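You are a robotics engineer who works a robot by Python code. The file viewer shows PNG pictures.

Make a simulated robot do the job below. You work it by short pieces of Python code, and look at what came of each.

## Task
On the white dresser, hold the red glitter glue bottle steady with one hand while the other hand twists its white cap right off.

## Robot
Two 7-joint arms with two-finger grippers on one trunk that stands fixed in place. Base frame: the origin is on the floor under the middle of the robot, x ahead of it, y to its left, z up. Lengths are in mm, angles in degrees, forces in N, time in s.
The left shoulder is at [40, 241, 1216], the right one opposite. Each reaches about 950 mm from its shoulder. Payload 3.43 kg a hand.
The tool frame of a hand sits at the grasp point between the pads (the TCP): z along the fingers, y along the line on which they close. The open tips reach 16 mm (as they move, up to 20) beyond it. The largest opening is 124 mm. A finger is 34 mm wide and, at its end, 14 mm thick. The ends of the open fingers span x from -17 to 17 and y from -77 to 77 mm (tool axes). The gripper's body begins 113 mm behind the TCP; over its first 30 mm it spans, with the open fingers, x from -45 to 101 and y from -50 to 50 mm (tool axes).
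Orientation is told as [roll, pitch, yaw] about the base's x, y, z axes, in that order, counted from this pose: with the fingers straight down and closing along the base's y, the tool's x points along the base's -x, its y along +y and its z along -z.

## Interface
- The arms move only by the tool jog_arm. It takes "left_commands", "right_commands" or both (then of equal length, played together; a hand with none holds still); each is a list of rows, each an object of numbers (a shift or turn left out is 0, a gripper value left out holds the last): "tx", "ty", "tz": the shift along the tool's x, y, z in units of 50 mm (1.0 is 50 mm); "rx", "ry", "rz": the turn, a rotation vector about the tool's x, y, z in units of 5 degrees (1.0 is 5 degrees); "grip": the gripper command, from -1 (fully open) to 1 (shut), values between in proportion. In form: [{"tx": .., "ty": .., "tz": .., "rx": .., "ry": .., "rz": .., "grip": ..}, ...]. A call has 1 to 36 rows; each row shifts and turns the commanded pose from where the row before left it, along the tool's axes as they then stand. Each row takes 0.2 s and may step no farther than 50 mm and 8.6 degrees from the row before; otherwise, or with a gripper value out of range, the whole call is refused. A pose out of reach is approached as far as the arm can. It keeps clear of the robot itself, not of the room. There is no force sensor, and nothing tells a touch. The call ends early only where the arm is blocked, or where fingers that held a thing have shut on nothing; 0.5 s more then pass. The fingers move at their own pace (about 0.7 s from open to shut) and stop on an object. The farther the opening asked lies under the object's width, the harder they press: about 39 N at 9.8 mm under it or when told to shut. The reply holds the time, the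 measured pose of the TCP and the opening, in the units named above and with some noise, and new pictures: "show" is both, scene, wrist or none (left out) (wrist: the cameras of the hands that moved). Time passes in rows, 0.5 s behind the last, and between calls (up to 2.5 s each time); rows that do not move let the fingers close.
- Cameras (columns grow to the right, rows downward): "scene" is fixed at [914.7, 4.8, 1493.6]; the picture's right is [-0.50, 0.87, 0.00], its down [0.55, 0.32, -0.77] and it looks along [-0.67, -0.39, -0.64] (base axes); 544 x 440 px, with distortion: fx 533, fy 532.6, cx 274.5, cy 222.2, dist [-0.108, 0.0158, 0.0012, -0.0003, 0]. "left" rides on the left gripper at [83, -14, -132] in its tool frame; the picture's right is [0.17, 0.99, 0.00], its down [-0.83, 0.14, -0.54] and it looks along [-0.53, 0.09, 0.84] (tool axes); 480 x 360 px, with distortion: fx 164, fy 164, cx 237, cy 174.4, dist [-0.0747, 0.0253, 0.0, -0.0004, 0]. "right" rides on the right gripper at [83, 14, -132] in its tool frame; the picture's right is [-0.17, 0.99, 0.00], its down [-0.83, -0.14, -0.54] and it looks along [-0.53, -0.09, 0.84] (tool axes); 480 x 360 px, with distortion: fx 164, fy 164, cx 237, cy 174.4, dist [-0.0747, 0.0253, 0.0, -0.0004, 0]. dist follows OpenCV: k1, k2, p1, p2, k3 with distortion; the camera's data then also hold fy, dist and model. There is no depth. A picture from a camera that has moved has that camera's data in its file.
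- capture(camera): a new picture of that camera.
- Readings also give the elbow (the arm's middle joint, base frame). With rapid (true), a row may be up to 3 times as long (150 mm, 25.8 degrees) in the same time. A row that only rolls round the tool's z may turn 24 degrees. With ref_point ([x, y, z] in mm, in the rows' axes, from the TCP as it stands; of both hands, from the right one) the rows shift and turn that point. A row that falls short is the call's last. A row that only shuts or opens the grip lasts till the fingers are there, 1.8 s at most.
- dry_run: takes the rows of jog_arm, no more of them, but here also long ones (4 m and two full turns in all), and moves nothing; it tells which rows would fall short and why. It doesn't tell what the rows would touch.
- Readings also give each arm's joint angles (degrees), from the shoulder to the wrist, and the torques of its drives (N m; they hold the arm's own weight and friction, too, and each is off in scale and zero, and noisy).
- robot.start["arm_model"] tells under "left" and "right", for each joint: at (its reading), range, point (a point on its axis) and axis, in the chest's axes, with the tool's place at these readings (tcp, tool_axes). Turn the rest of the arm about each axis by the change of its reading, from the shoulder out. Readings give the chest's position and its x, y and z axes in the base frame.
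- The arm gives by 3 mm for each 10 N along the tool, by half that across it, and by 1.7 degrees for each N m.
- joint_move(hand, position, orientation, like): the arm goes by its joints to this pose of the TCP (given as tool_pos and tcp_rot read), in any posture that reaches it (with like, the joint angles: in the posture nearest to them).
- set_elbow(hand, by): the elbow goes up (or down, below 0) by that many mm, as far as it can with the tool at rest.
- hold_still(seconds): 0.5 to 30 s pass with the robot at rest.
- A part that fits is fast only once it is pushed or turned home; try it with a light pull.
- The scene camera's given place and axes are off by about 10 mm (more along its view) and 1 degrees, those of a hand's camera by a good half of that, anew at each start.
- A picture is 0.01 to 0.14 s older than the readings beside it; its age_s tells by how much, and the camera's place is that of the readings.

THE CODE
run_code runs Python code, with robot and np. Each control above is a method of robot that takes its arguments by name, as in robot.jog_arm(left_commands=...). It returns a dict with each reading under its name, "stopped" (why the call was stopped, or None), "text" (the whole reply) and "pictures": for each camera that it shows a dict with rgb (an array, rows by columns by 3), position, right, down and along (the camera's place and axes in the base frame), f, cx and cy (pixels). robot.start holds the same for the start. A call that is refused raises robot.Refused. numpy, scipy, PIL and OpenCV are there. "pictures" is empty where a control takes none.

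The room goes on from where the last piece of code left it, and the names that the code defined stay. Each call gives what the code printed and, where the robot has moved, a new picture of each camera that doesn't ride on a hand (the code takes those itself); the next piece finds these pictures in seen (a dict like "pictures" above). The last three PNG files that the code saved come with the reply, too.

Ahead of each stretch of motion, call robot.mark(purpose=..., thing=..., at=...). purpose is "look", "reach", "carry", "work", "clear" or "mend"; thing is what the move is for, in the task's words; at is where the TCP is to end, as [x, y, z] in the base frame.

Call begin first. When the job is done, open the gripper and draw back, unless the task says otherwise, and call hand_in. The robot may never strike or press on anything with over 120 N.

Request:
begin()

```text
The code runs in /workdir/runs/start0.
clock: 0.0
left_tool_pos: [414.7, -39.7, 1103.9]
left_tcp_rot: [-0.1, 0.1, -29.3]
left_finger_gap: 124.0
left_joint angles: [116.7, 12.4, -97.8, 102.5, -95.6, 99.9, -153.3]
left_joint torques: [19.75, 1.44, 8.01, -5.65, 0.03, -0.24, 0.15]
left_elbow: [367.0, 288.6, 1376.4]
right_tool_pos: [351.5, -530.7, 1155.2]
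right_tcp_rot: [0.1, 0.0, 0.0]
right_finger_gap: 124.4
right_joint angles: [103.5, -9.2, 72.5, 107.7, 23.1, 131.1, 29.3]
right_joint torques: [18.29, -3.05, -12.17, -3.76, 0.06, 0.14, -0.05]
right_elbow: [393.9, -214.4, 1310.7]
chest position: [-1.3, -0.5, 1215.4]
chest axes: [[1.0, 0.0, 0.0], [0.0, 1.0, 0.0], [0.0, 0.0, 1.0]]
at 0 s; pictures: scene
```

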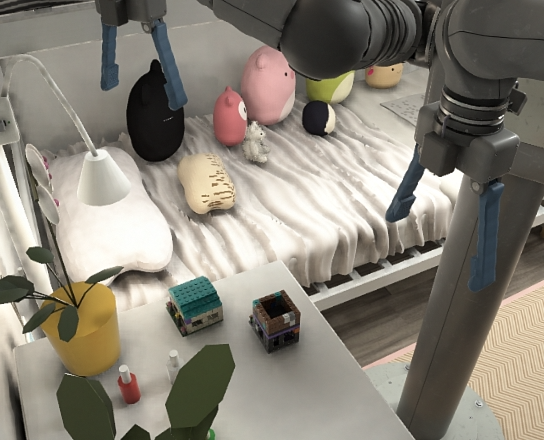

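```python
from PIL import Image
import cv2, json
print(robot.start.keys())
print(robot.start['arm_model'])
def save(p,name,scale=2,crop=None):
    im=Image.fromarray(p['rgb'])
    if crop: im=im.crop(crop)
    im=im.resize((im.width*scale,im.height*scale),Image.BICUBIC); im.save(name)
P0={}
for c in ['scene','left','right']:
    r=robot.capture(camera=c)
    P0[c]=r['pictures'][c]
    print({k:v for k,v in P0[c].items() if k!='rgb'})
    save(P0[c],c+'.png',2)
print(r)
```

```text
dict_keys(['stopped', 'text', 'clock', 'left_tool_pos', 'left_tcp_rot', 'left_finger_gap', 'left_joint angles', 'left_joint torques', 'left_elbow', 'right_tool_pos', 'right_tcp_rot', 'right_finger_gap', 'right_joint angles', 'right_joint torques', 'right_elbow', 'chest position', 'chest axes', 'pictures', 'arm_model'])
{'left': {'at': [116.71, 12.4, -97.76, 102.55, -95.57, 99.95, -153.25], 'range': [[-66.0, 170.0], [-23.0, 147.0], [-147.0, 147.0], [2.0, 144.0], [-164.0, 164.0], [-164.0, 164.0], [-172.0, 172.0]], 'point': [[40.0, 168.3, 0.0], [40.0, 241.2, 0.0], [135.9, 264.8, 48.2], [367.4, 289.6, 160.0], [401.6, 184.1, 160.4], [414.0, -40.2, 133.3], [414.1, -40.2, 78.3]], 'axis': [[0.0, -1.0, 0.0], [-0.4494, 0.0, 0.8933], [-0.8725, -0.2147, -0.4389], [0.4194, 0.1318, -0.8982], [-0.0551, 0.9913, 0.1198], [0.7181, 0.4841, 0.4999], [-0.0002, 0.0009, 1.0]], 'slides': [False, False, False, False, False, False, False], 'tcp': [414.1, -40.4, -111.7], 'tool_axes': [[-0.8721, 0.4894, -0.0006], [0.4894, 0.8721, -0.0006], [0.0002, -0.0009, -1.0]]}, 'right': {'at': [103.45, -9.15, 72.49, 107.65, 23.11, 131.1, 29.34], 'range': [[-66.0, 170.0], [-23.0, 147.0], [-147.0, 147.0], [2.0, 144.0], [-164.0, 164.0], [-164.0, 164.0], [-172.0, 172.0]], 'point': [[40.0, -168.4, 0.0], [40.0, -241.3, 0.0], [145.5, -223.8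, 25.2], [394.1, -212.4, 94.4], [400.3, -317.3, 130.2], [351.1, -531.2, 185.1], [351.1, -531.2, 130.1]], 'axis': [[0.0, -1.0, 0.0], [0.2327, 0.0, -0.9726], [0.9602, 0.1591, 0.2297], [0.2684, -0.297, -0.9164], [-0.2173, -0.9454, 0.2428], [0.4241, -0.755, -0.5002], [-0.0001, 0.0, -1.0]], 'slides': [False, False, False, False, False, False, False], 'tcp': [351.1, -531.2, -59.9], 'tool_axes': [[-1.0, 0.0002, 0.0001], [0.0002, 1.0, 0.0], [-0.0001, 0.0, -1.0]]}}
{'position': array([ 914.7,    4.8, 1493.6]), 'right': array([-0.5007,  0.8656,  0.    ]), 'down': array([ 0.553 ,  0.3199, -0.7693]), 'along': array([-0.6659, -0.3852, -0.6389]), 'f': 533.0, 'cx': 274.5, 'cy': 222.2, 'fy': 532.6, 'dist': array([-0.108 ,  0.0158,  0.0012, -0.0003,  0.    ]), 'model': 'radial', 'age_s': 0.045}
{'position': array([ 334.6,  -13.1, 1236.7]), 'right': array([ 3.382e-01,  9.411e-01, -9.000e-04]), 'down': array([ 0.792 , -0.2841,  0.5403]), 'along': array([ 0.5082, -0.1834, -0.8415]), 'f': 164.0, 'cx': 237.0, 'cy': 174.4, 'fy': 164.0, 'dist': array([-0.0747,  0.0253,  0.    , -0.0004,  0.    ]), 'model': 'radial', 'age_s': 0.041}
{'position': array([ 268.8, -517.2, 1288. ]), 'right': array([ 1.654e-01,  9.862e-01, -4.000e-04]), 'down': array([ 0.831 , -0.1392,  0.5386]), 'along': array([ 0.5311, -0.0894, -0.8426]), 'f': 164.0, 'cx': 237.0, 'cy': 174.4, 'fy': 164.0, 'dist': array([-0.0747,  0.0253,  0.    , -0.0004,  0.    ]), 'model': 'radial', 'age_s': 0.03}
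{'stopped': None, 'text': 'taken', 'taken': '', 'pictures': {'right': {'position': array([ 268.8, -517.2, 1288. ]), 'right': array([ 1.654e-01,  9.862e-01, -4.000e-04]), 'down': array([ 0.831 , -0.1392,  0.5386]), 'along': array([ 0.5311, -0.0894, -0.8426]), 'f': 164.0, 'cx': 237.0, 'cy': 174.4, 'fy': 164.0, 'dist': array([-0.0747,  0.0253,  0.    , -0.0004,  0.    ]), 'model': 'radial', 'age_s': 0.03, 'rgb': array([[[185, 178, 175],
        [186, 178, 174],
        [186, 178, 173],
        ...,
        [130, 119, 105],
        [134, 124, 110],
        [132, 123, 109]],

       [[186, 178, 175],
        [185, 177, 174],
        [186, 178, 174],
        ...,
        [133, 122, 108],
        [133, 123, 109],
        [130, 119, 106]],

       [[185, 178, 175],
        [186, 178, 175],
        [186, 179, 175],
        ...,
        [133, 123, 109],
        [130, 119, 106],
        [126, 115, 103]],

       ...,

       [[144, 144, 137],
        [144, 143, 136],
        [145, 143, 137],
        ...,
        [166, 165, 161],
        [165, 165, 161],
        [165, 165, 161]],

       [[143, 141, 135],
        [143, 142, 135],
        [145, 143, 137],
        ...,
        [166, 165, 161],
        [166, 165, 161],
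        [165, 165, 161]],

       [[144, 141, 136],
        [145, 143, 137],
        [146, 143, 137],
        ...,
        [167, 165, 161],
        [166, 165, 161],
        [165, 165, 161]]], shape=(360, 480, 3), dtype=uint8)}}}
at 0 s; pictures: scene.png, left.png, right.png
```

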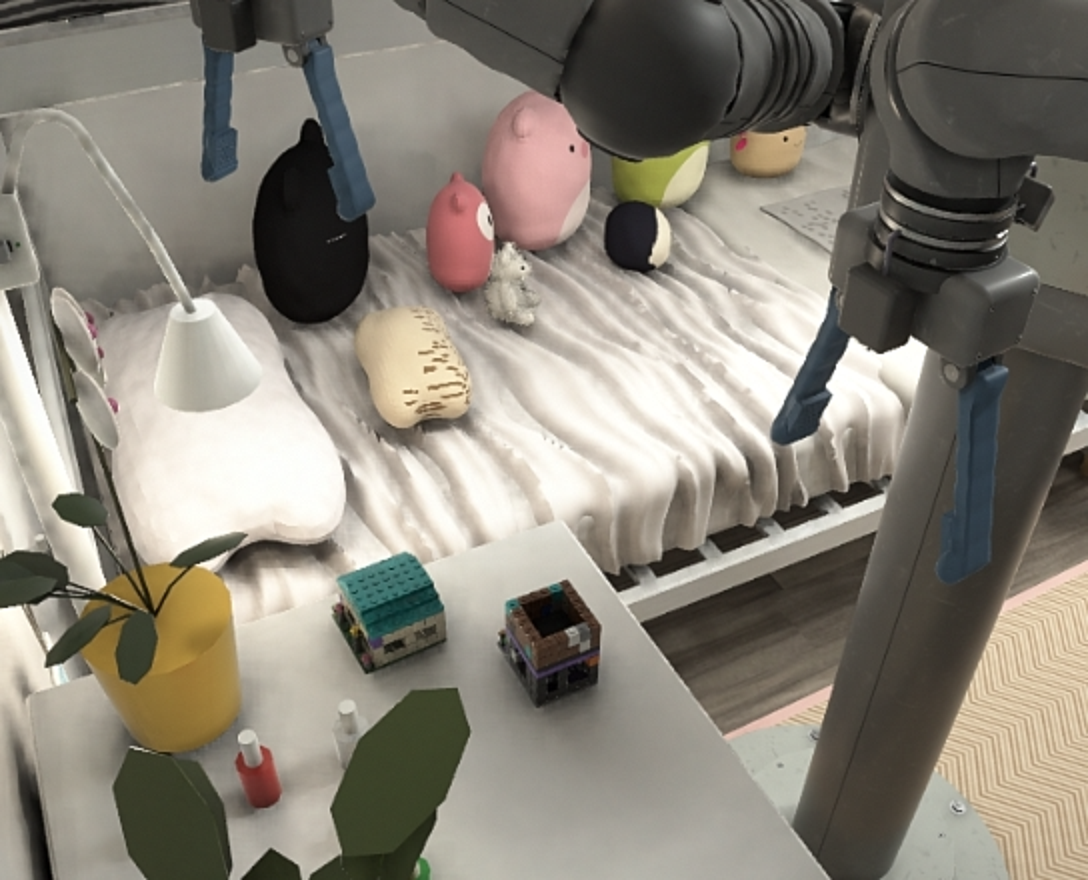

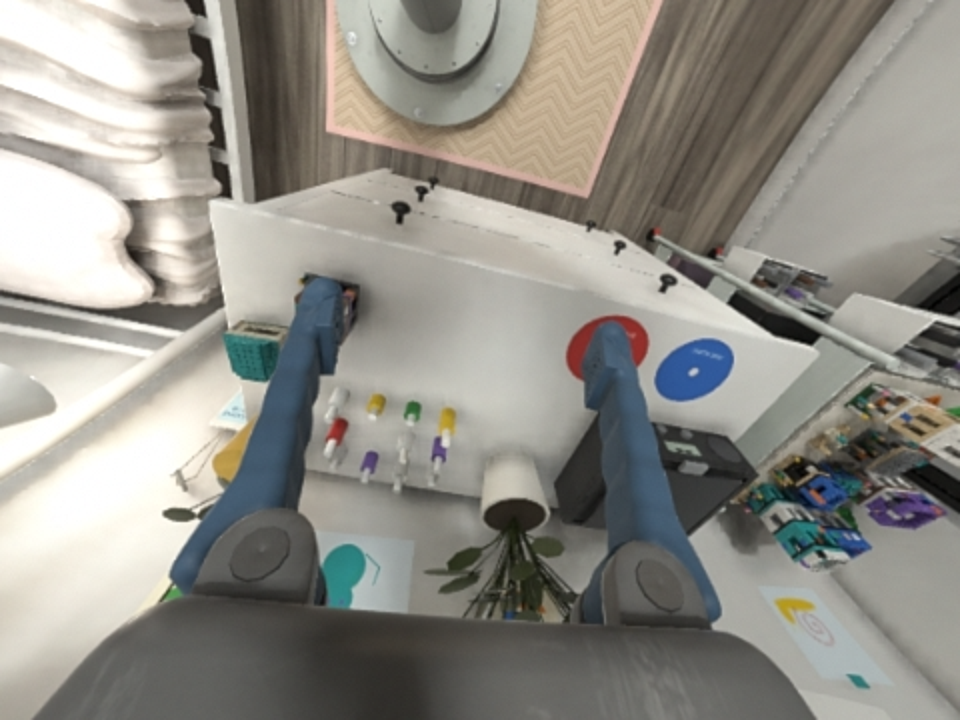

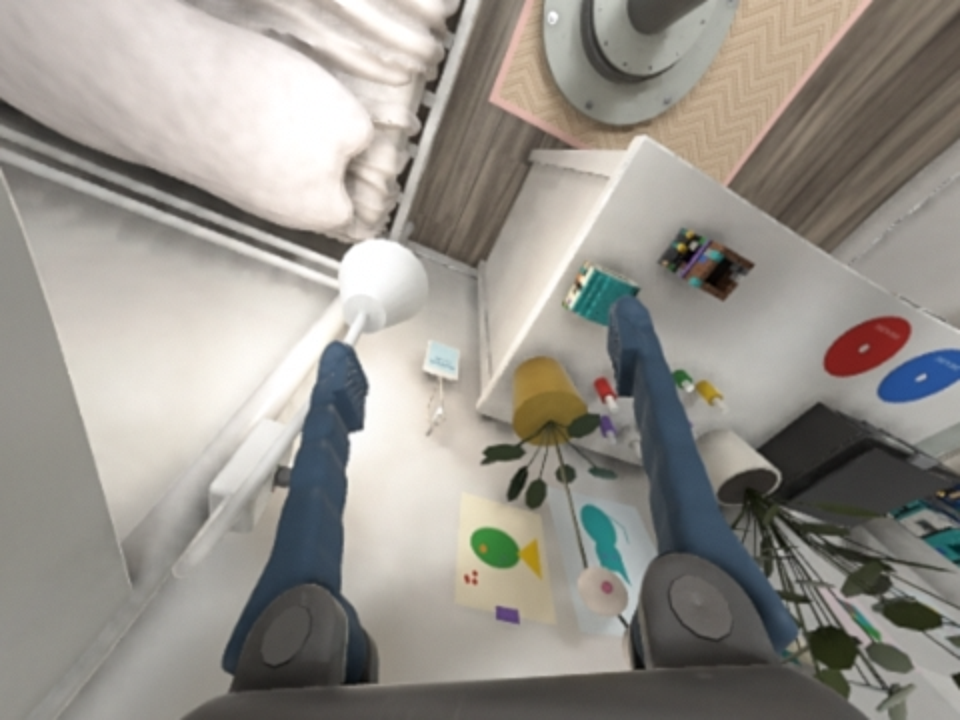

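```python
from PIL import ImageDraw
def zoom(p,name,crop,scale=8,step=10):
    im=Image.fromarray(p['rgb']).crop(crop)
    im=im.resize((im.width*scale,im.height*scale),Image.BICUBIC)
    d=ImageDraw.Draw(im)
    for x in range((crop[0]//step+1)*step,crop[2],step):
        X=(x-crop[0]+.5)*scale; d.line([(X,0),(X,8)],fill=(0,0,255)); d.text((X+2,8),str(x),fill=(0,0,255))
    for y in range((crop[1]//step+1)*step,crop[3],step):
        Y=(y-crop[1]+.5)*scale; d.line([(0,Y),(8,Y)],fill=(0,0,255)); d.text((10,Y-4),str(y),fill=(0,0,255))
    im.save(name)
zoom(P0['scene'],'a.png',(90,320,230,440),8)
zoom(P0['left'],'b.png',(140,170,260,270),9)
zoom(P0['right'],'c.png',(250,160,380,260),8)
```

```text
at 0 s; pictures: a.png, b.png, c.png
```

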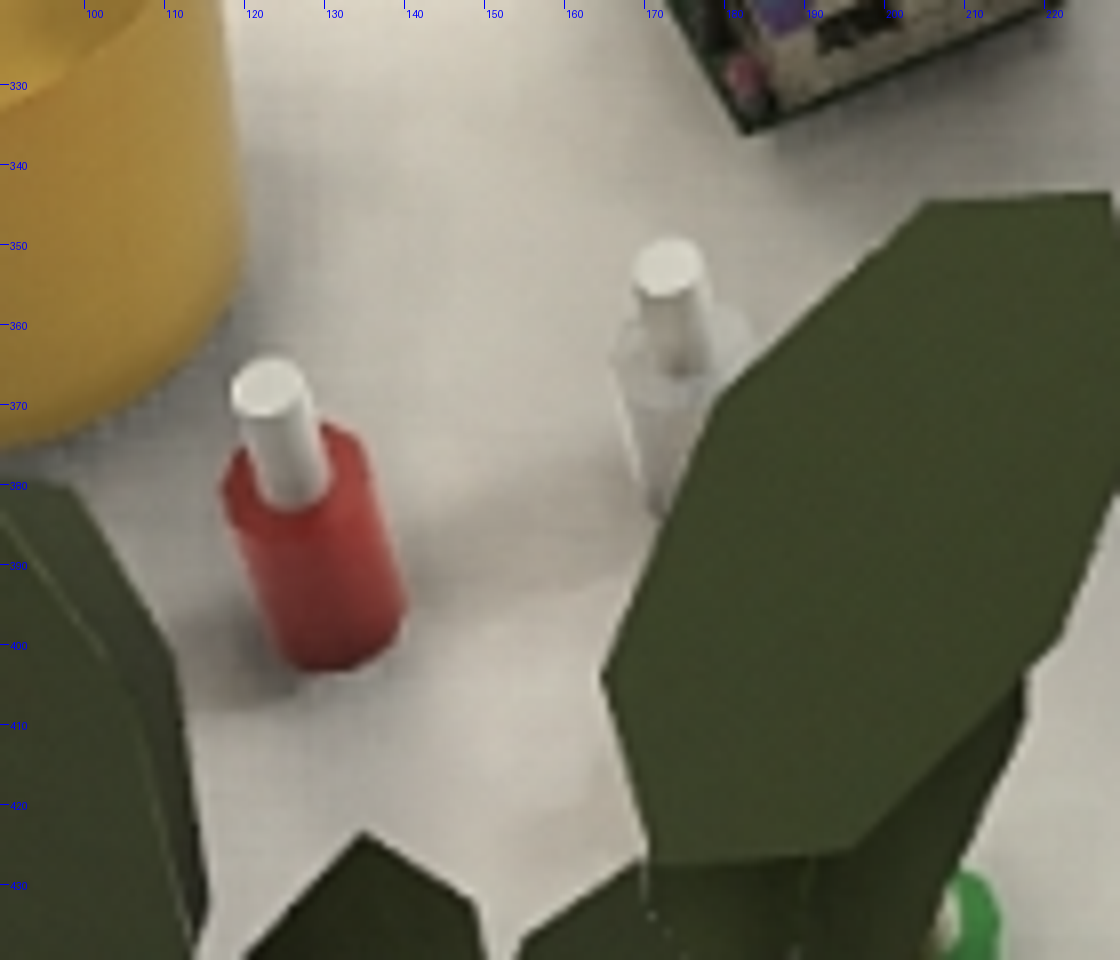

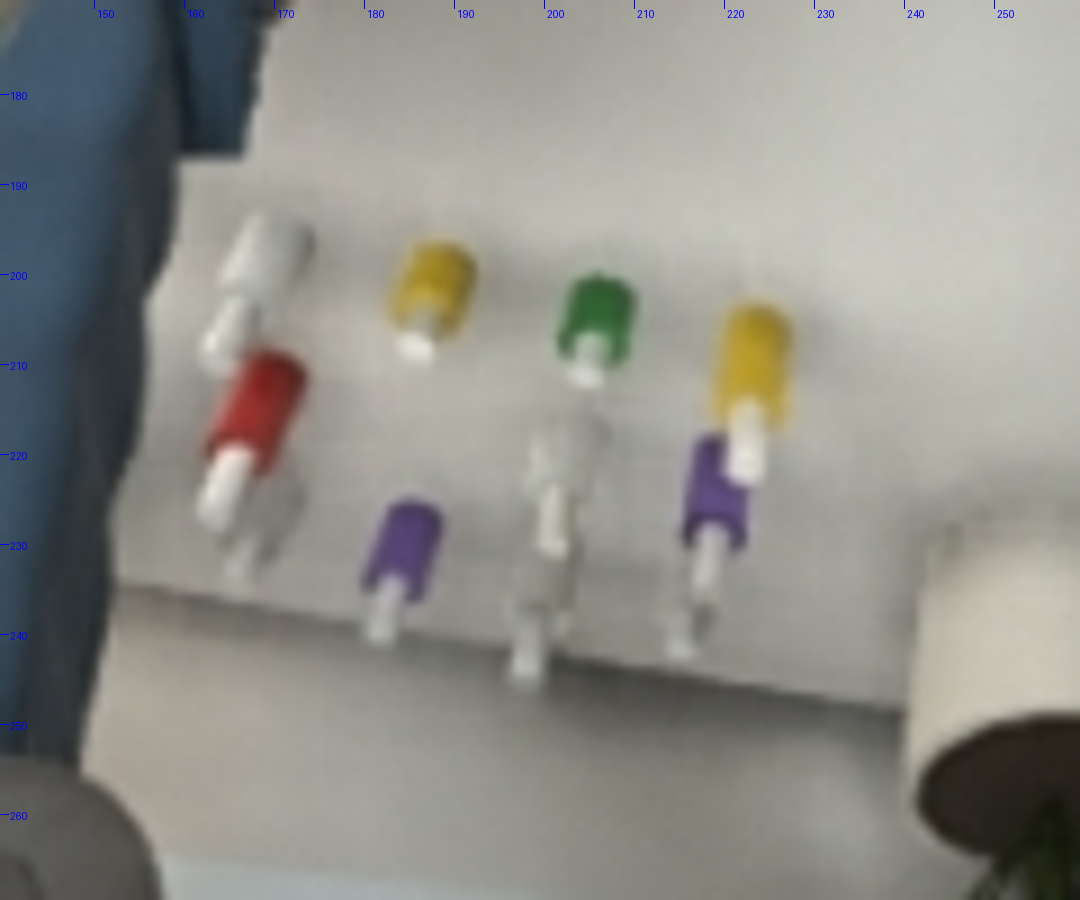

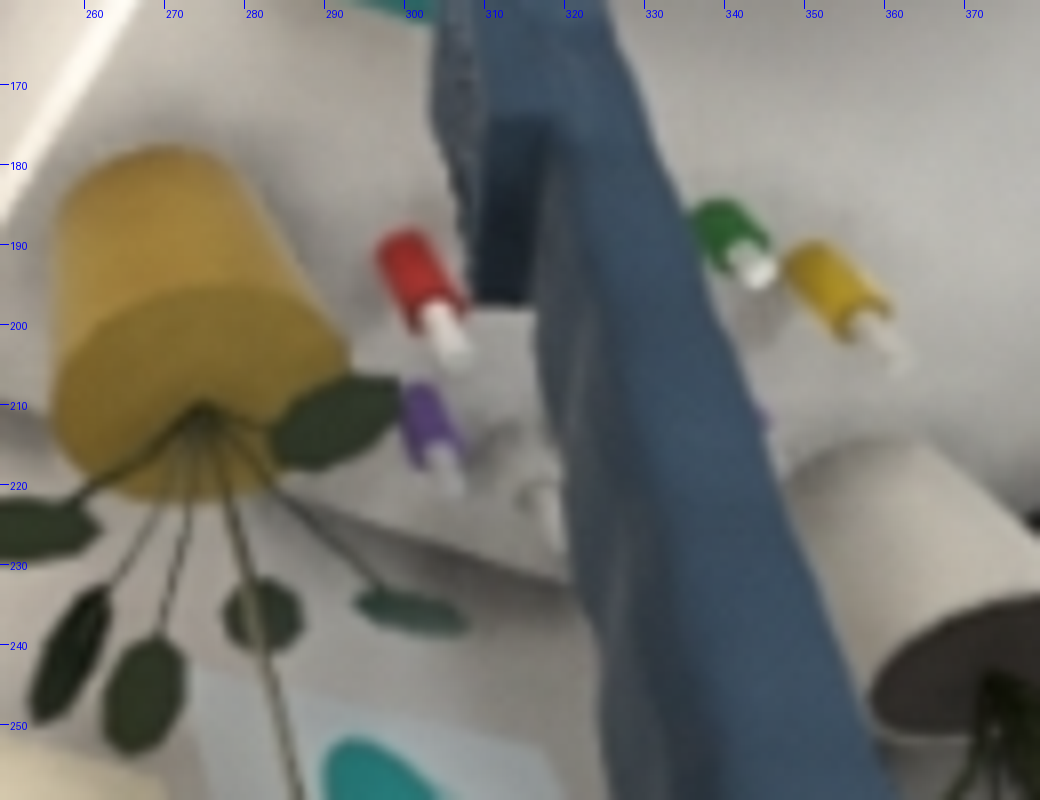

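```python
np.set_printoptions(precision=1,suppress=True)
def Kof(p): return np.array([[p['f'],0,p['cx']],[0,p.get('fy',p['f']),p['cy']],[0,0,1.]])
def ray(p,uv):
    n=cv2.undistortPointsIter(np.array([[uv]],float),Kof(p),np.array(p['dist'],float),None,None,(cv2.TERM_CRITERIA_COUNT|cv2.TERM_CRITERIA_EPS,100,1e-9))[0,0]
    d=n[0]*p['right']+n[1]*p['down']+p['along']
    return np.array(p['position'],float),d/np.linalg.norm(d)
def proj(p,X):
    X=np.atleast_2d(np.array(X,float))-p['position']
    C=np.stack([X@p['right'],X@p['down'],X@p['along']],1)
    return cv2.projectPoints(C,np.zeros(3),np.zeros(3),Kof(p),np.array(p['dist'],float))[0][:,0]
def tri(obs):
    A=np.zeros((3,3));b=np.zeros(3)
    for p,uv in obs:
        o,d=ray(p,uv);M=np.eye(3)-np.outer(d,d);A+=M;b+=M@o
    X=np.linalg.solve(A,b)
    return X,[proj(p,X)[0]-uv for p,uv in obs]
def onz(p,uv,z):
    o,d=ray(p,uv);return o+d*(z-o[2])/d[2]
S,L,R=P0['scene'],P0['left'],P0['right']
print('cap top',tri([(S,(123,368)),(L,(163.3,226.3)),(R,(306.5,203))]))
print('cap top LR',tri([(L,(163.3,226.3)),(R,(306.5,203))]))
print('shoulder',tri([(S,(126.3,379.5)),(L,(166,219.7)),(R,(304,198.5))]))
print('base',tri([(S,(131.5,396)),(L,(170,211)),(R,(300,191))]))
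print('corner front right',tri([(S,(280,260.5)),(L,(105,100.5)),(R,(320,68))]))
print('green cap',tri([(L,(204.6,211)),(R,(344.3,193.5))]))
print('yellow cap',tri([(L,(222.4,221.5)),(R,(362,204))]))
print('purple cap',tri([(L,(181.8,239.5)),(R,(306.3,220))]))
print('clear cap',tri([(S,(173,353)),(L,(163.8,209))]))
print('red disc',tri([(L,(346.5,186)),(R,(461,189))]))
```

```text
cap top (array([ 651.6, -368. ,  902.6]), [array([ 7.5, -2.6]), array([2. , 2.4]), array([-3.3, -0.4])])
cap top LR (array([ 638.8, -362.1,  911.5]), [array([0.2, 1.7]), array([-0.3, -1.7])])
shoulder (array([ 652.2, -367.8,  877.4]), [array([ 7.4, -2.9]), array([2.1, 2.9]), array([-3.3, -0.9])])
base (array([ 652.6, -368. ,  837.3]), [array([ 7. , -2.9]), array([2.1, 2.7]), array([-3. , -0.8])])
corner front right (array([ 290.1, -327.9,  826.1]), [array([ 8.1, -4.5]), array([4. , 4.9]), array([-4.9,  0.7])])
green cap (array([ 646.4, -229. ,  883.4]), [array([0.3, 2. ]), array([-0.3, -1.9])])
yellow cap (array([ 677.4, -181.3,  911.1]), [array([0.3, 1.6]), array([-0.4, -1.5])])
purple cap (array([ 728.7, -353.2,  900.8]), [array([0.2, 1.9]), array([-0.3, -1.9])])
clear cap (array([ 594. , -345.3,  878.3]), [array([0.1, 0.1]), array([-0.1,  0. ])])
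red disc (array([729. , 203.6, 848.7]), [array([0.6, 1.8]), array([-0.7, -1.7])])
at 0 s; pictures: none, as the robot has not moved
```

```python
def cap(c,n=6):
    ps=[robot.capture(camera=c)['pictures'][c] for i in range(n)]
    p=dict(ps[-1])
    p['rgb']=np.clip(np.mean([q['rgb'].astype(float) for q in ps],0)+.5,0,255).astype(np.uint8)
    for k in ['position','right','down','along']: p[k]=np.mean([q[k] for q in ps],0)
    return p
S,L,R=cap('scene',10),cap('left',10),cap('right',10)
for p in (L,R): print(p['position'],np.round(p['along'],4).tolist())
zoom(S,'a.png',(0,0,544,440),3,20)
zoom(L,'b.png',(0,0,480,360),3,20)
zoom(R,'c.png',(0,0,480,360),3,20)
```

```text
[ 334.6  -13.1 1236.7] [0.5082, -0.1834, -0.8415]
[ 268.8 -517.2 1288. ] [0.5311, -0.0894, -0.8426]
at 0 s; pictures: a.png, b.png, c.png
```

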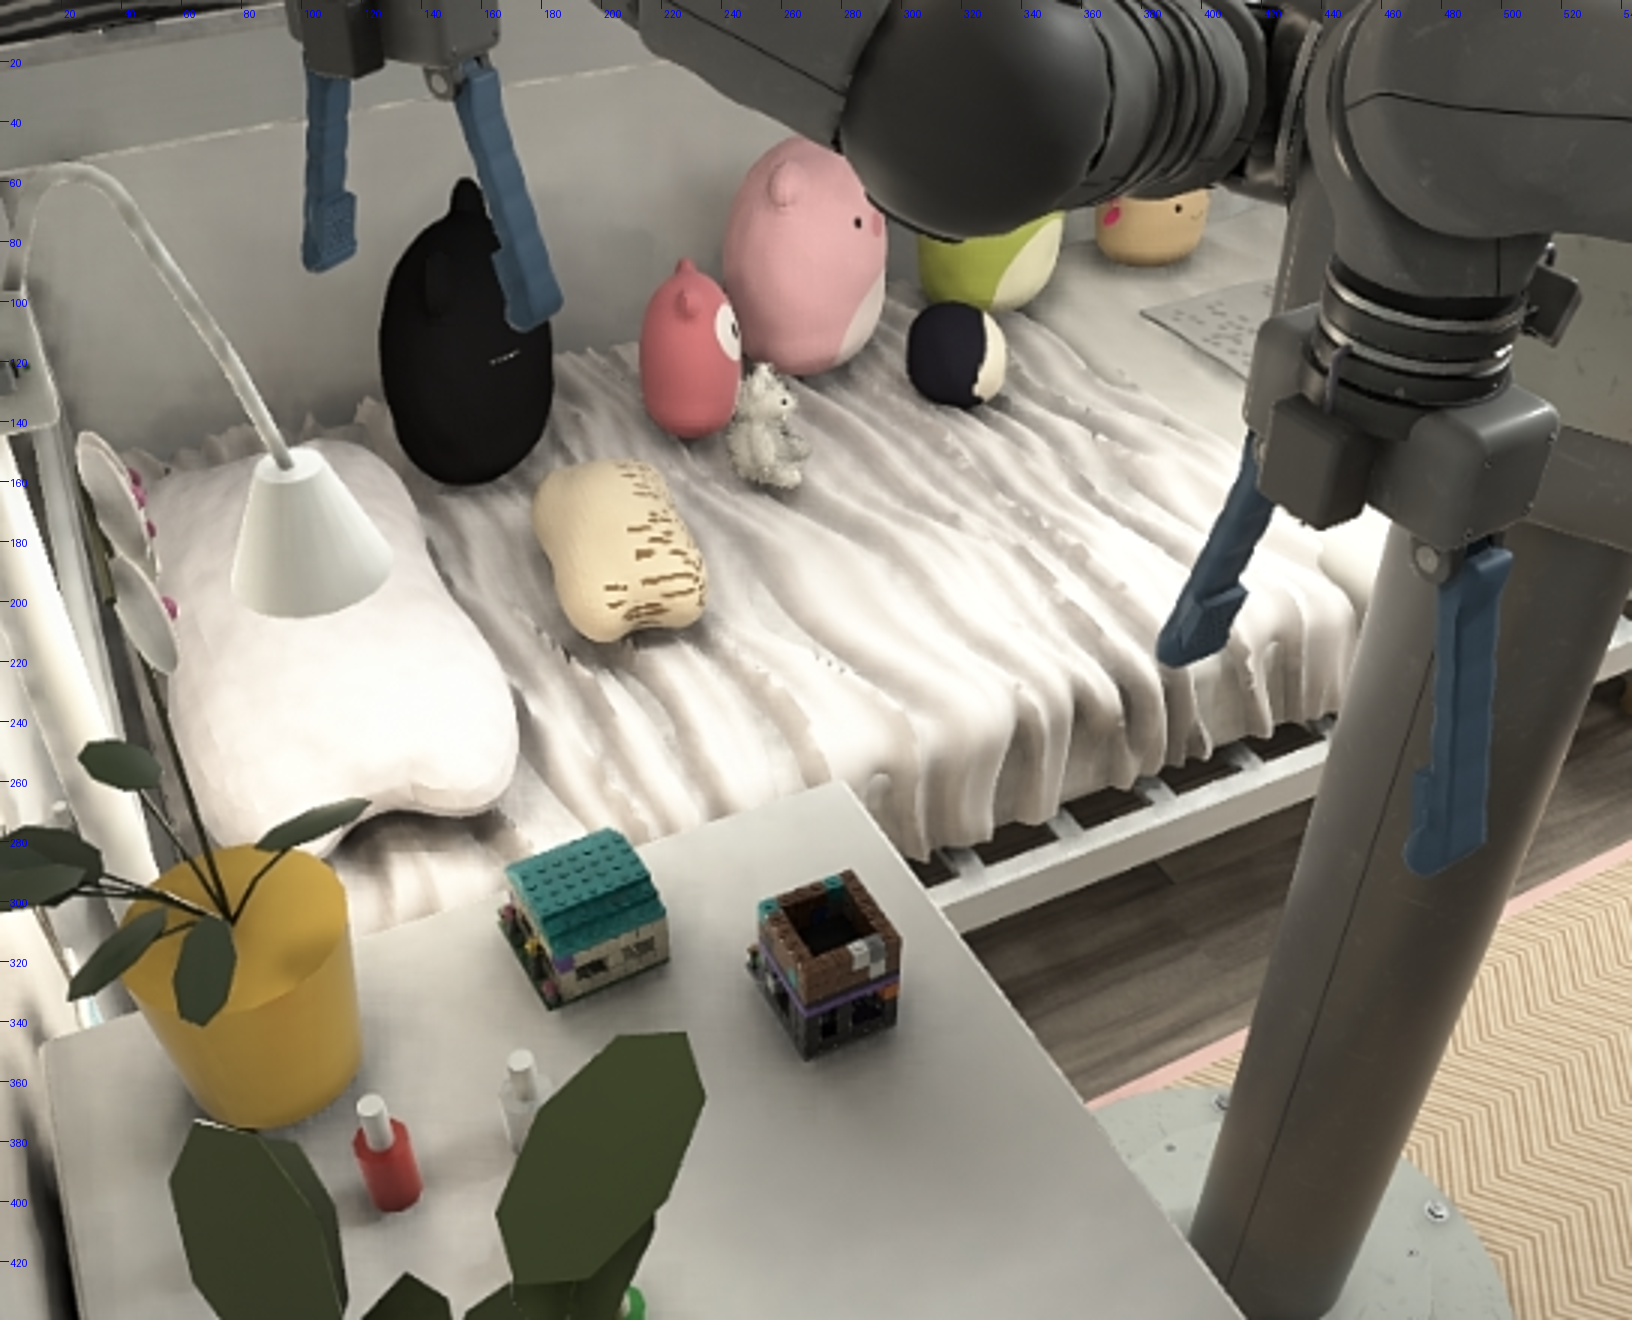

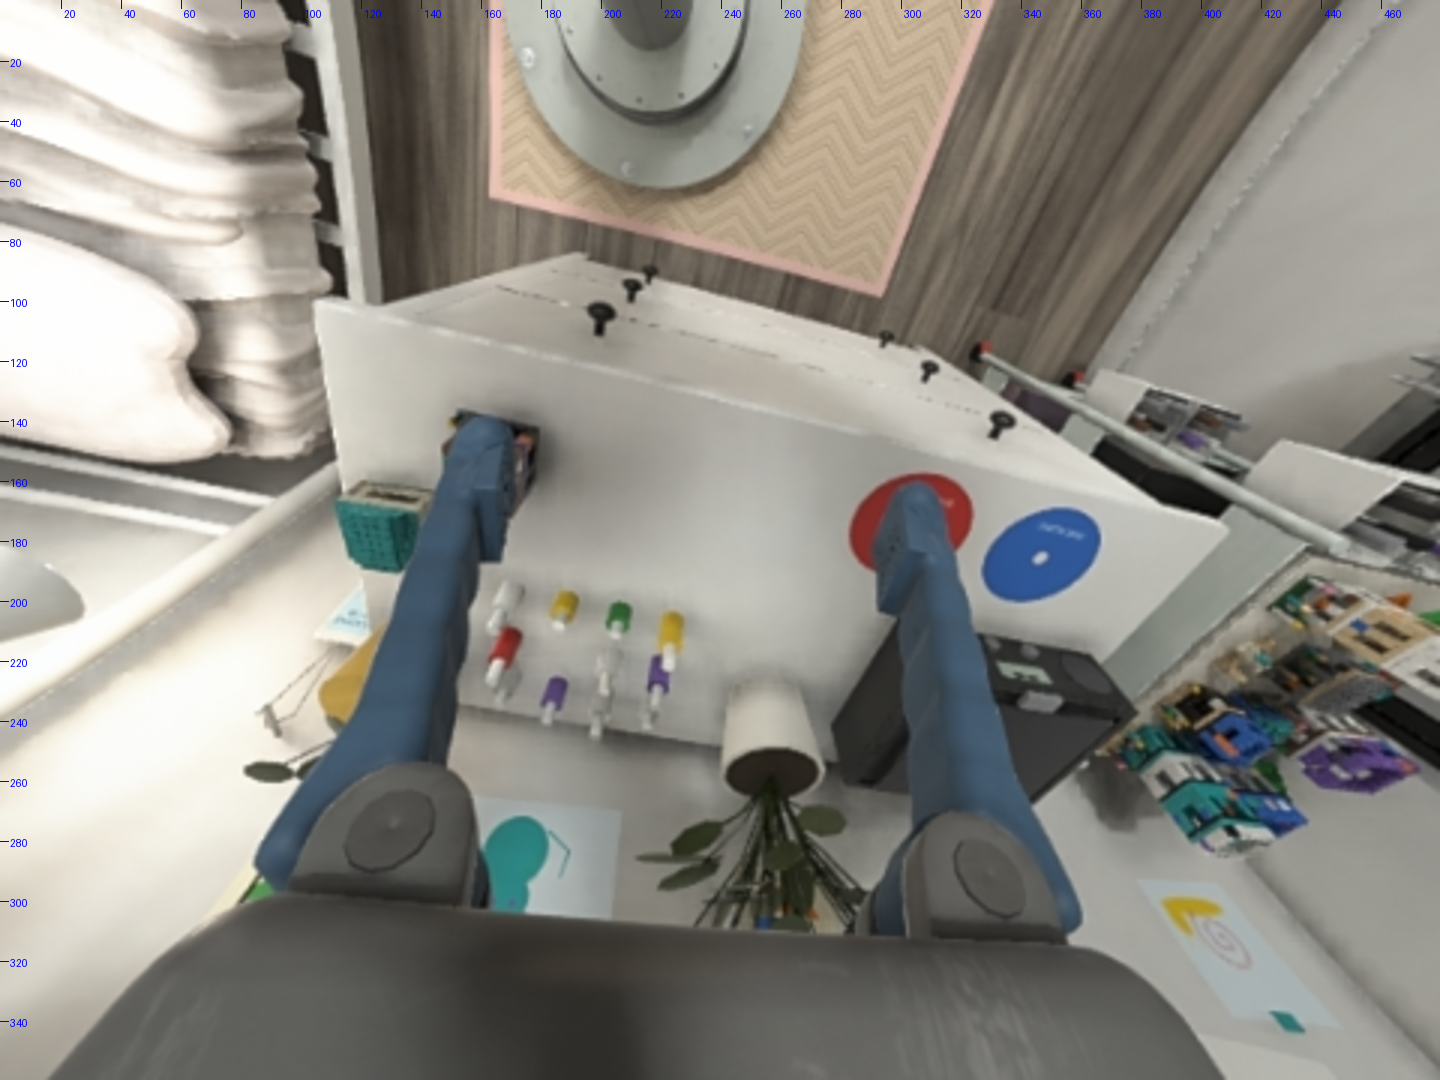

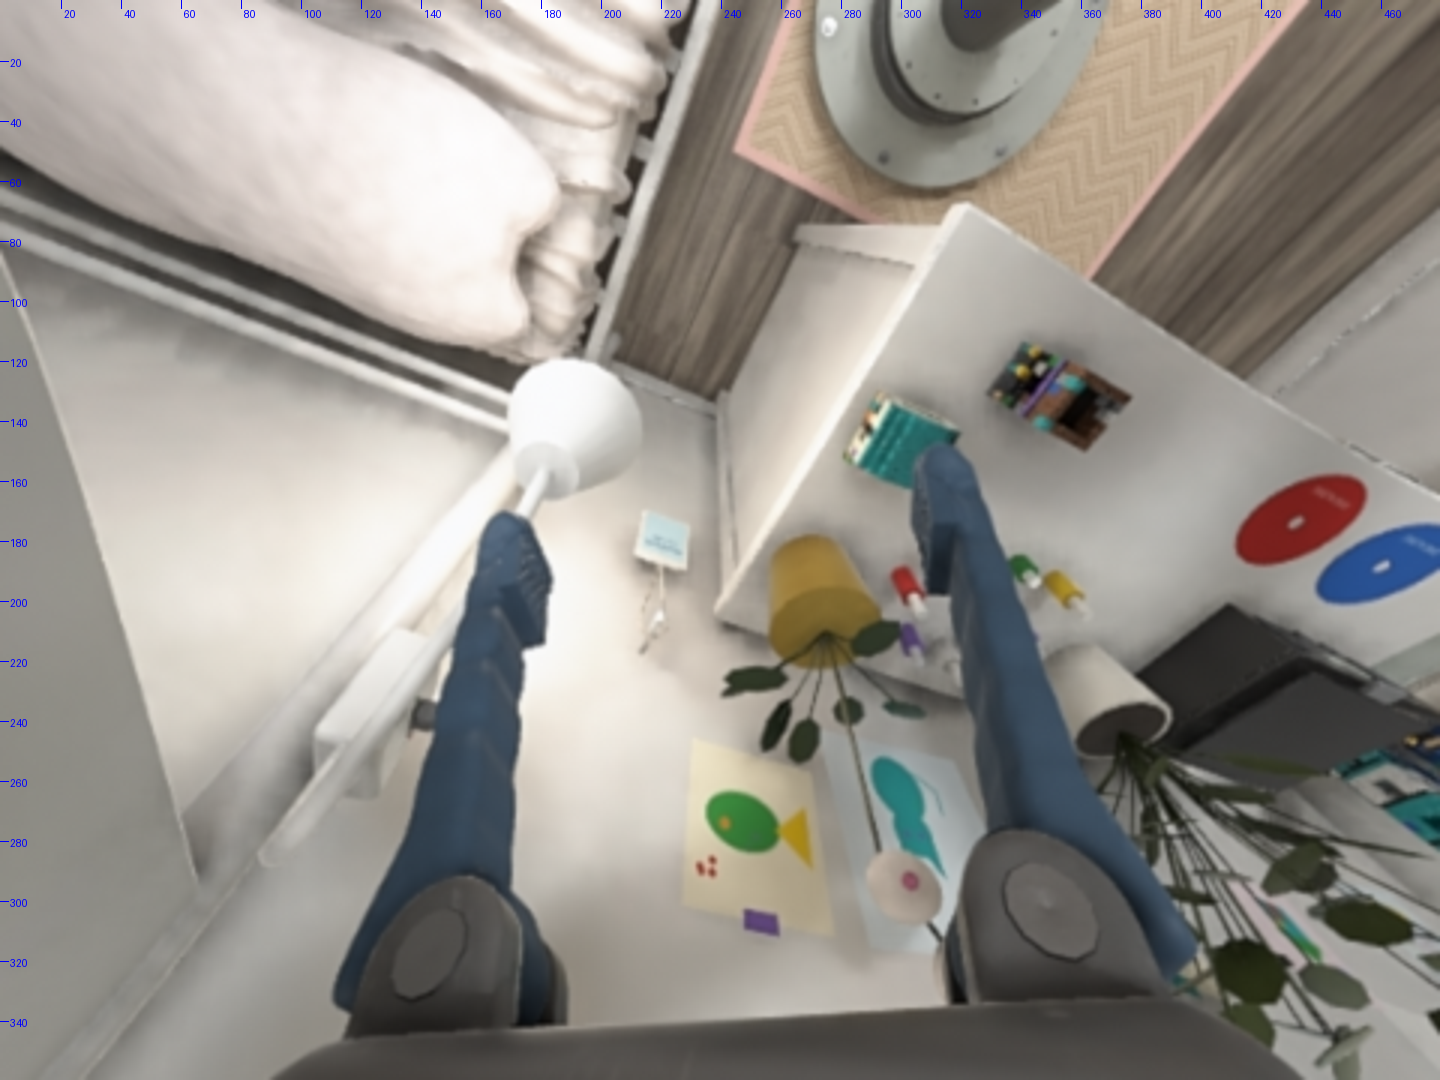

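```python
def montage(items,name,half=16,scale=10,cols=4):
    W=2*half*scale
    rows=(len(items)+cols-1)//cols
    out=Image.new('RGB',(cols*(W+4),rows*(W+4)))
    for i,(p,uv,lab) in enumerate(items):
        M=np.array([[1/scale,0,uv[0]-half+.5/scale],[0,1/scale,uv[1]-half+.5/scale]])
        a=cv2.warpAffine(p['rgb'],M,(W,W),flags=cv2.INTER_CUBIC|cv2.WARP_INVERSE_MAP)
        im=Image.fromarray(a);d=ImageDraw.Draw(im);c=W/2
        for s in (-1,1):
            d.line([(c+s*4,c),(c+s*14,c)],fill=(255,0,255));d.line([(c,c+s*4),(c,c+s*14)],fill=(255,0,255))
        d.text((3,3),f'{lab} {uv[0]:.1f},{uv[1]:.1f}',fill=(255,0,255))
        out.paste(im,((i%cols)*(W+4),(i//cols)*(W+4)))
    out.save(name)
montage([(L,(176,19),'Lb1'),(L,(208.7,56),'Lb2'),(L,(249,43),'Lb3'),(L,(163,65.5),'Lrug'),
(R,(276,8.5),'Rb1'),(R,(294,52.5),'Rb2'),(R,(333,50.5),'Rb3'),(R,(244.5,50),'Rrug'),
(S,(407,367),'Sb'),(S,(478.5,403),'Sb'),(S,(280,260),'Scorner'),(L,(105,100.5),'Lcorner'),
(R,(322,67.5),'Rcorner'),(S,(13.5,347),'Sback'),(R,(239,203),'Rback'),(L,(346.5,185.6),'Ldisc')],'a.png')
montage([(L,(130,276),'Lp1'),(L,(330,292),'Lp2'),(R,(143,317),'Rp1'),(R,(350,302.5),'Rp2'),
(L,(160,139),'Lt1'),(L,(305,160),'Lt2'),(R,(168,170),'Rt1'),(R,(314,148),'Rt2'),
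(L,(166.5,187),'Lk1'),(L,(292.5,203),'Lk2'),(R,(181,214.5),'Rk1'),(R,(308.5,197.5),'Rk2'),
(S,(475.5,185.5),'SpL'),(S,(146,27.5),'SpR'),(R,(460.5,188.5),'Rdisc'),(R,(303,293.5),'Rflower')],'b.png',half=20,scale=8)
montage([(S,(394,220),'SL1'),(S,(481,287),'SL2'),(S,(109,88),'SR1'),(S,(179,107),'SR2'),
(S,(123,368),'cap'),(L,(163.3,226.3),'cap'),(R,(306.5,203),'cap'),(S,(200,290),'house'),(L,(125,175),'house'),(R,(298,146),'house'),(S,(275,310),'h2'),(R,(355,130),'h2')],'c.png',half=32,scale=5)
```

```text
at 0 s; pictures: a.png, b.png, c.png
```

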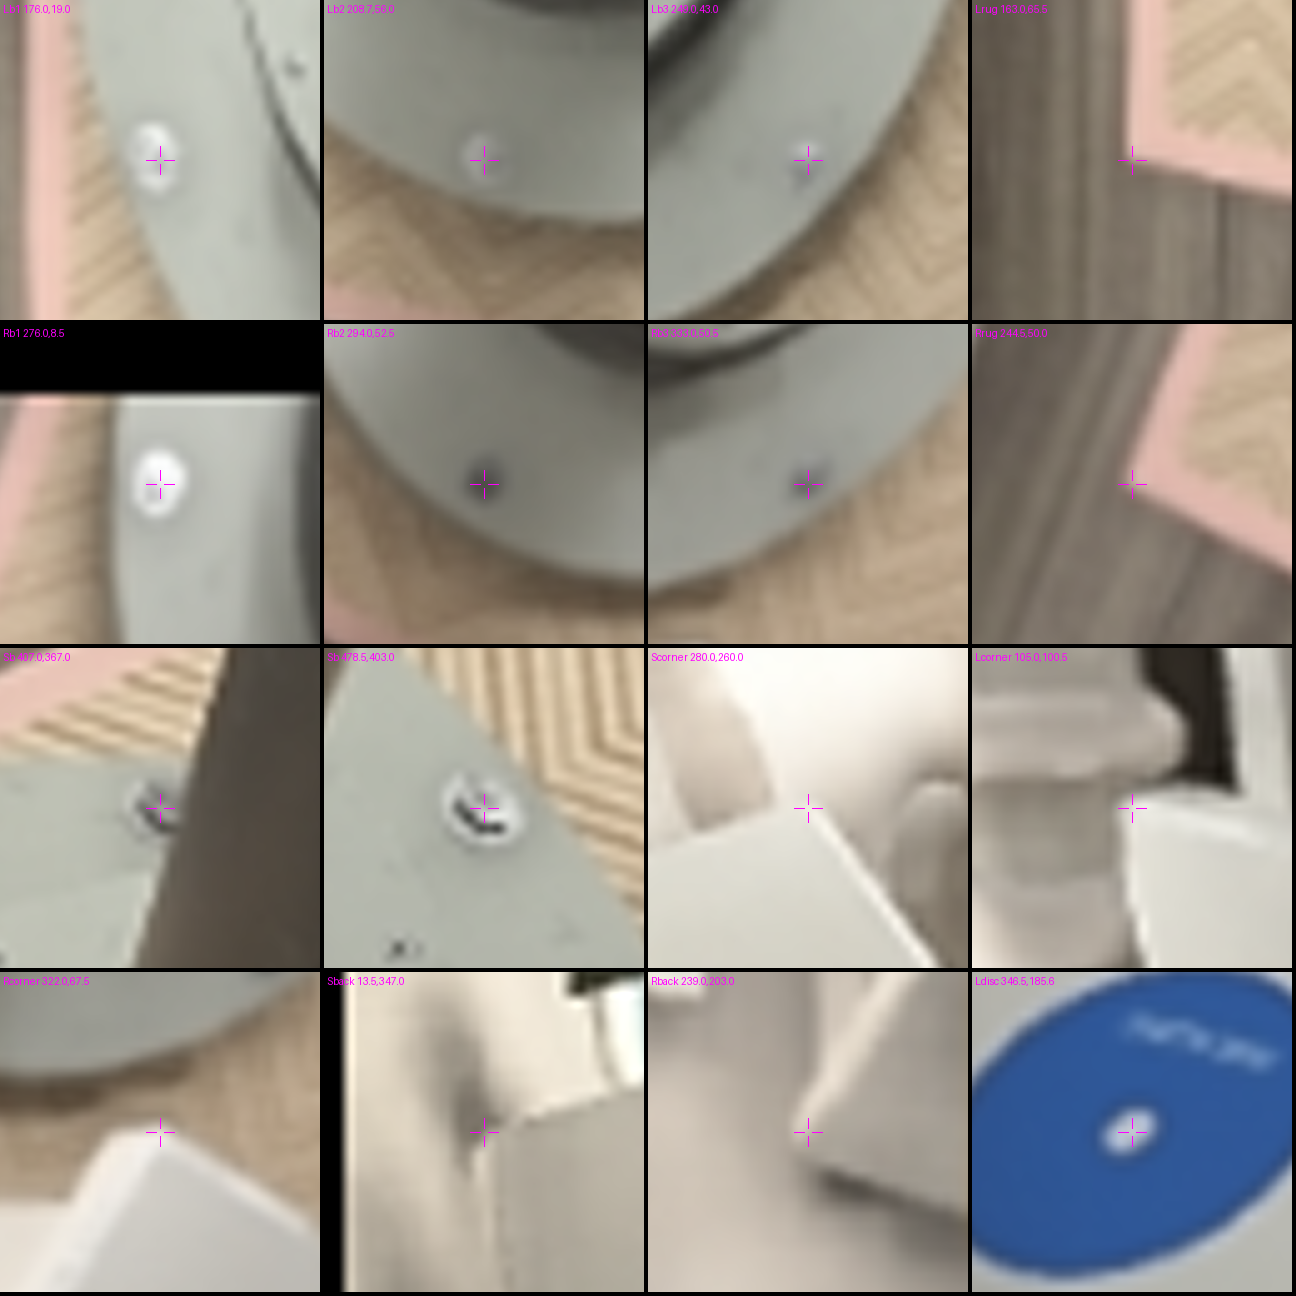

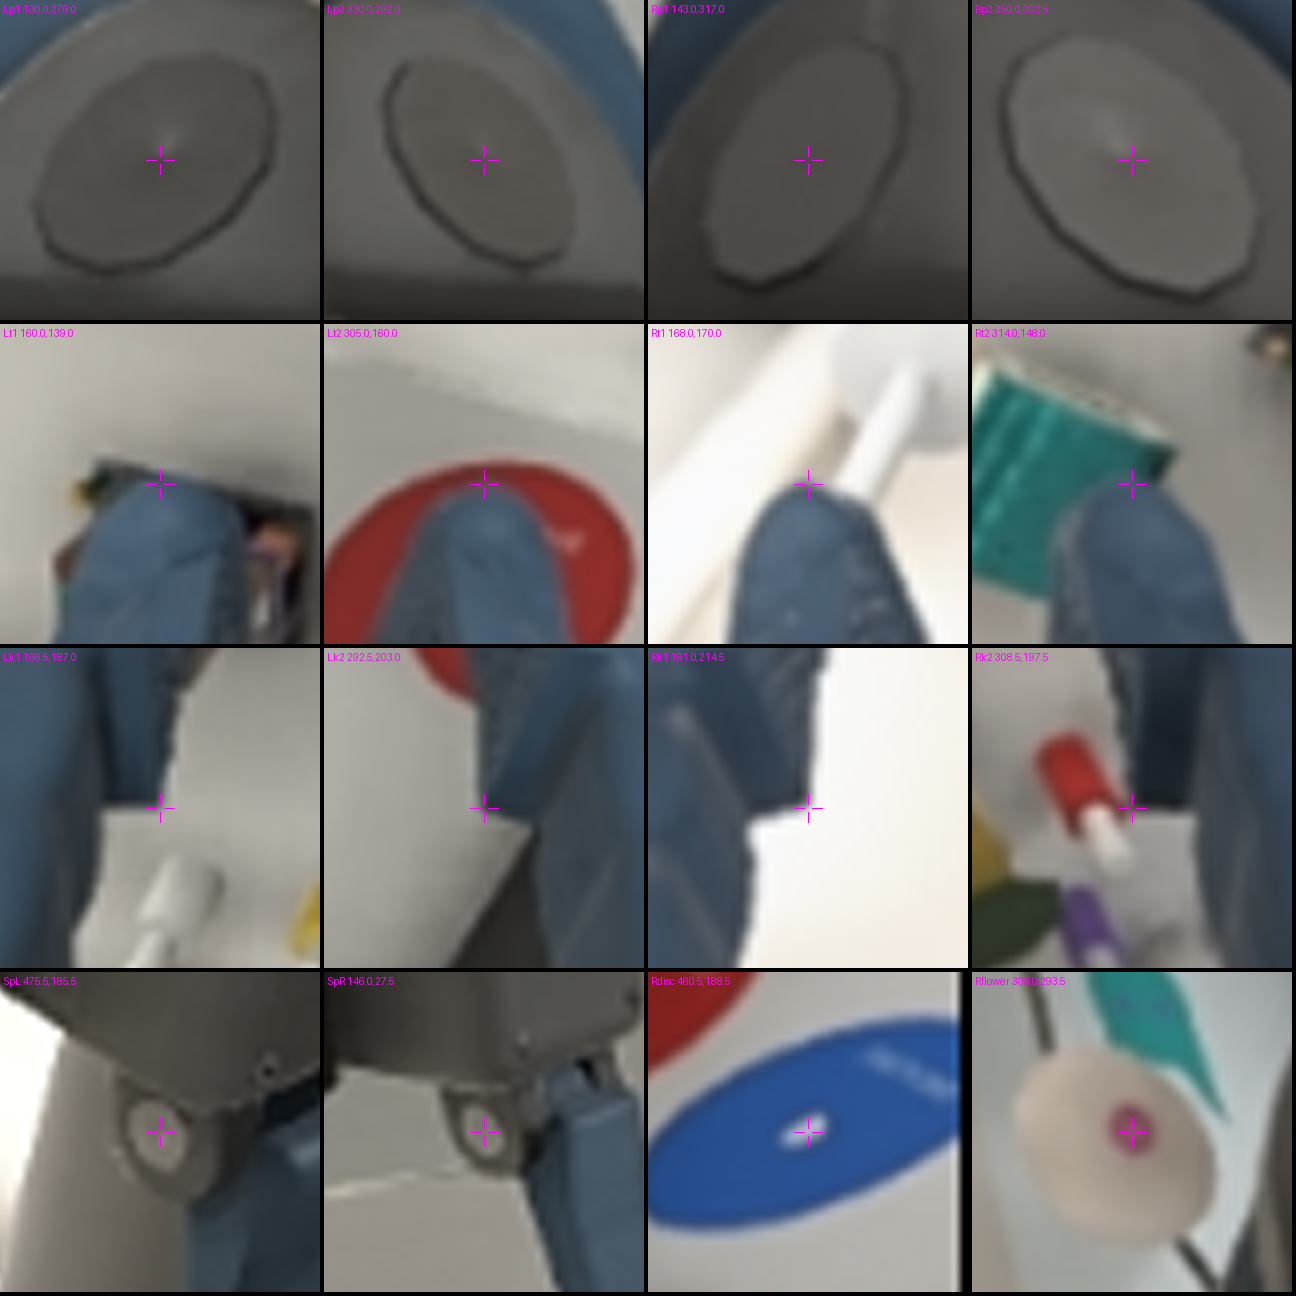

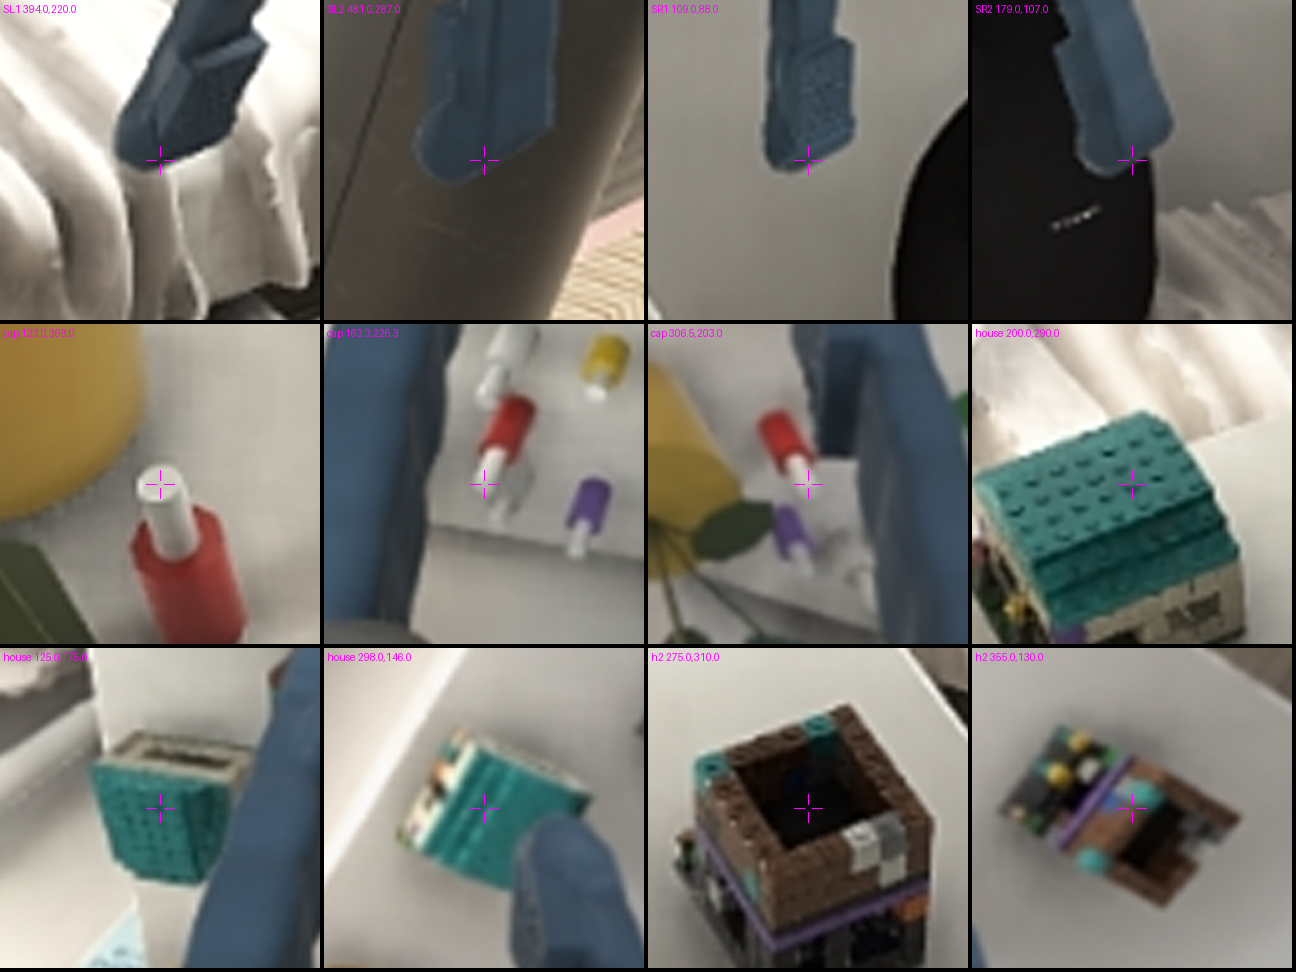

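```python
from scipy.spatial.transform import Rotation as Ro
from scipy.optimize import least_squares
B0=np.diag([-1.,1,-1])
def rpy2R(rpy): return Ro.from_euler('xyz',rpy,degrees=True).as_matrix()@B0
def R2rpy(Rm): return Ro.from_matrix(Rm@B0).as_euler('xyz',degrees=True)
AM=robot.start['arm_model']
def camR(p): return Ro.from_matrix(np.stack([p['right'],p['down'],p['along']],1)).as_matrix()
MT={}
for h,p in (('left',L),('right',R)):
    Rt=Ro.from_matrix(np.array(AM[h]['tool_axes']).T).as_matrix(); t=np.array(AM[h]['tcp'])+[0,0,1215.7]
    MT[h]=(Rt.T@camR(p),Rt.T@(p['position']-t)); print(h,MT[h][1],np.round(MT[h][0].T,3).tolist())
L['cam']='left';R['cam']='right';S['cam']='scene'
def toolpose(p):
    Rm,tm=MT[p['cam']];Rt=camR(p)@Rm.T;return Rt,p['position']-Rt@tm
CAL={c:np.zeros(6) for c in ('scene','left','right')}
def fix(p,cal=None):
    c=(cal or CAL)[p['cam']];q=dict(p)
    if p['cam']=='scene':
        Rc=camR(p);q['position']=p['position']+Rc@c[:3];Rc=Rc@Ro.from_rotvec(c[3:],degrees=True).as_matrix()
    else:
        Rt,t=toolpose(p);Rm,tm=MT[p['cam']]
        q['position']=t+Rt@(tm+c[:3]);Rc=Rt@Ro.from_rotvec(c[3:],degrees=True).as_matrix()@Rm
    q['right'],q['down'],q['along']=Rc.T;return q
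def proj(p,X):
    X=np.atleast_2d(np.array(X,float))-p['position']
    z=X@p['along'];x=X@p['right']/z;y=X@p['down']/z;k=p['dist'];r2=x*x+y*y;g=1+k[0]*r2+k[1]*r2*r2
    xd=x*g+2*k[2]*x*y+k[3]*(r2+2*x*x);yd=y*g+k[2]*(r2+2*y*y)+2*k[3]*x*y
    return np.stack([p['f']*xd+p['cx'],p['fy']*yd+p['cy']],1)
W={'cap':[(S,(123.2,367.8)),(L,(163.3,226.6)),(R,(306.5,203))],
'sh':[(S,(126.2,379.3)),(L,(166,219.7)),(R,(304,198.5))],
'base':[(S,(131.5,396)),(L,(170,211)),(R,(300,191))],
'corner':[(S,(280,259.5)),(L,(104.5,101.5)),(R,(322,68))],
'back':[(S,(13,346.8)),(R,(239.5,203))],
'rug':[(L,(162.8,65.4)),(R,(244.3,50))],
'disc':[(L,(346.3,185.6)),(R,(460.1,188.4))],
'green':[(L,(204.6,211)),(R,(344.3,193.5))],
'purple':[(L,(181.8,239.5)),(R,(306.3,220))],
'h2a':[(S,(255.8,301.5)),(R,(347.3,140.5))],
'h2b':[(S,(277,293)),(R,(358,127.2))],
'h2c':[(S,(300,312.5)),(R,(377,132))],
}
BOLT=[(L,(175.6,18.8)),(L,(208.7,56)),(L,(248.8,43)),(R,(275.8,8.4)),(R,(294,52.5)),(R,(333,50.5)),(S,(407,367)),(S,(478.4,403.2))]
for p,uv in BOLT:
    X=onz(p,uv,25);print(p['cam'],X,np.hypot(*X[:2]),np.degrees(np.arctan2(X[1],X[0])))
```

```text
left [  82.6  -15.2 -132.7] [[0.166, 0.986, 0.0], [-0.83, 0.139, -0.54], [-0.532, 0.089, 0.842]]
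right [  82.3   14.  -132.2] [[-0.165, 0.986, 0.0], [-0.831, -0.139, -0.539], [-0.531, -0.089, 0.843]]
left [ -32.  -250.1   25. ] 252.11660528302215 -97.28549447313661
left [ 193.7 -148.2   25. ] 243.89350763269823 -37.42405478086223
left [215.2 103.6  25. ] 238.83964529680014 25.719257921799763
right [ -12.7 -244.4   25. ] 244.68703717362297 -92.96454148463384
right [ 215.4 -140.    25. ] 256.9166085342302 -33.01743152683429
right [241.1 108.3  25. ] 264.28281664626525 24.180693851234302
scene [-189.4 -131.    25. ] 230.32353699315684 -145.33249800687588
scene [-169.1  113.8   25. ] 203.83668871688386 146.07834185909596
at 0 s; pictures: none, as the robot has not moved
```

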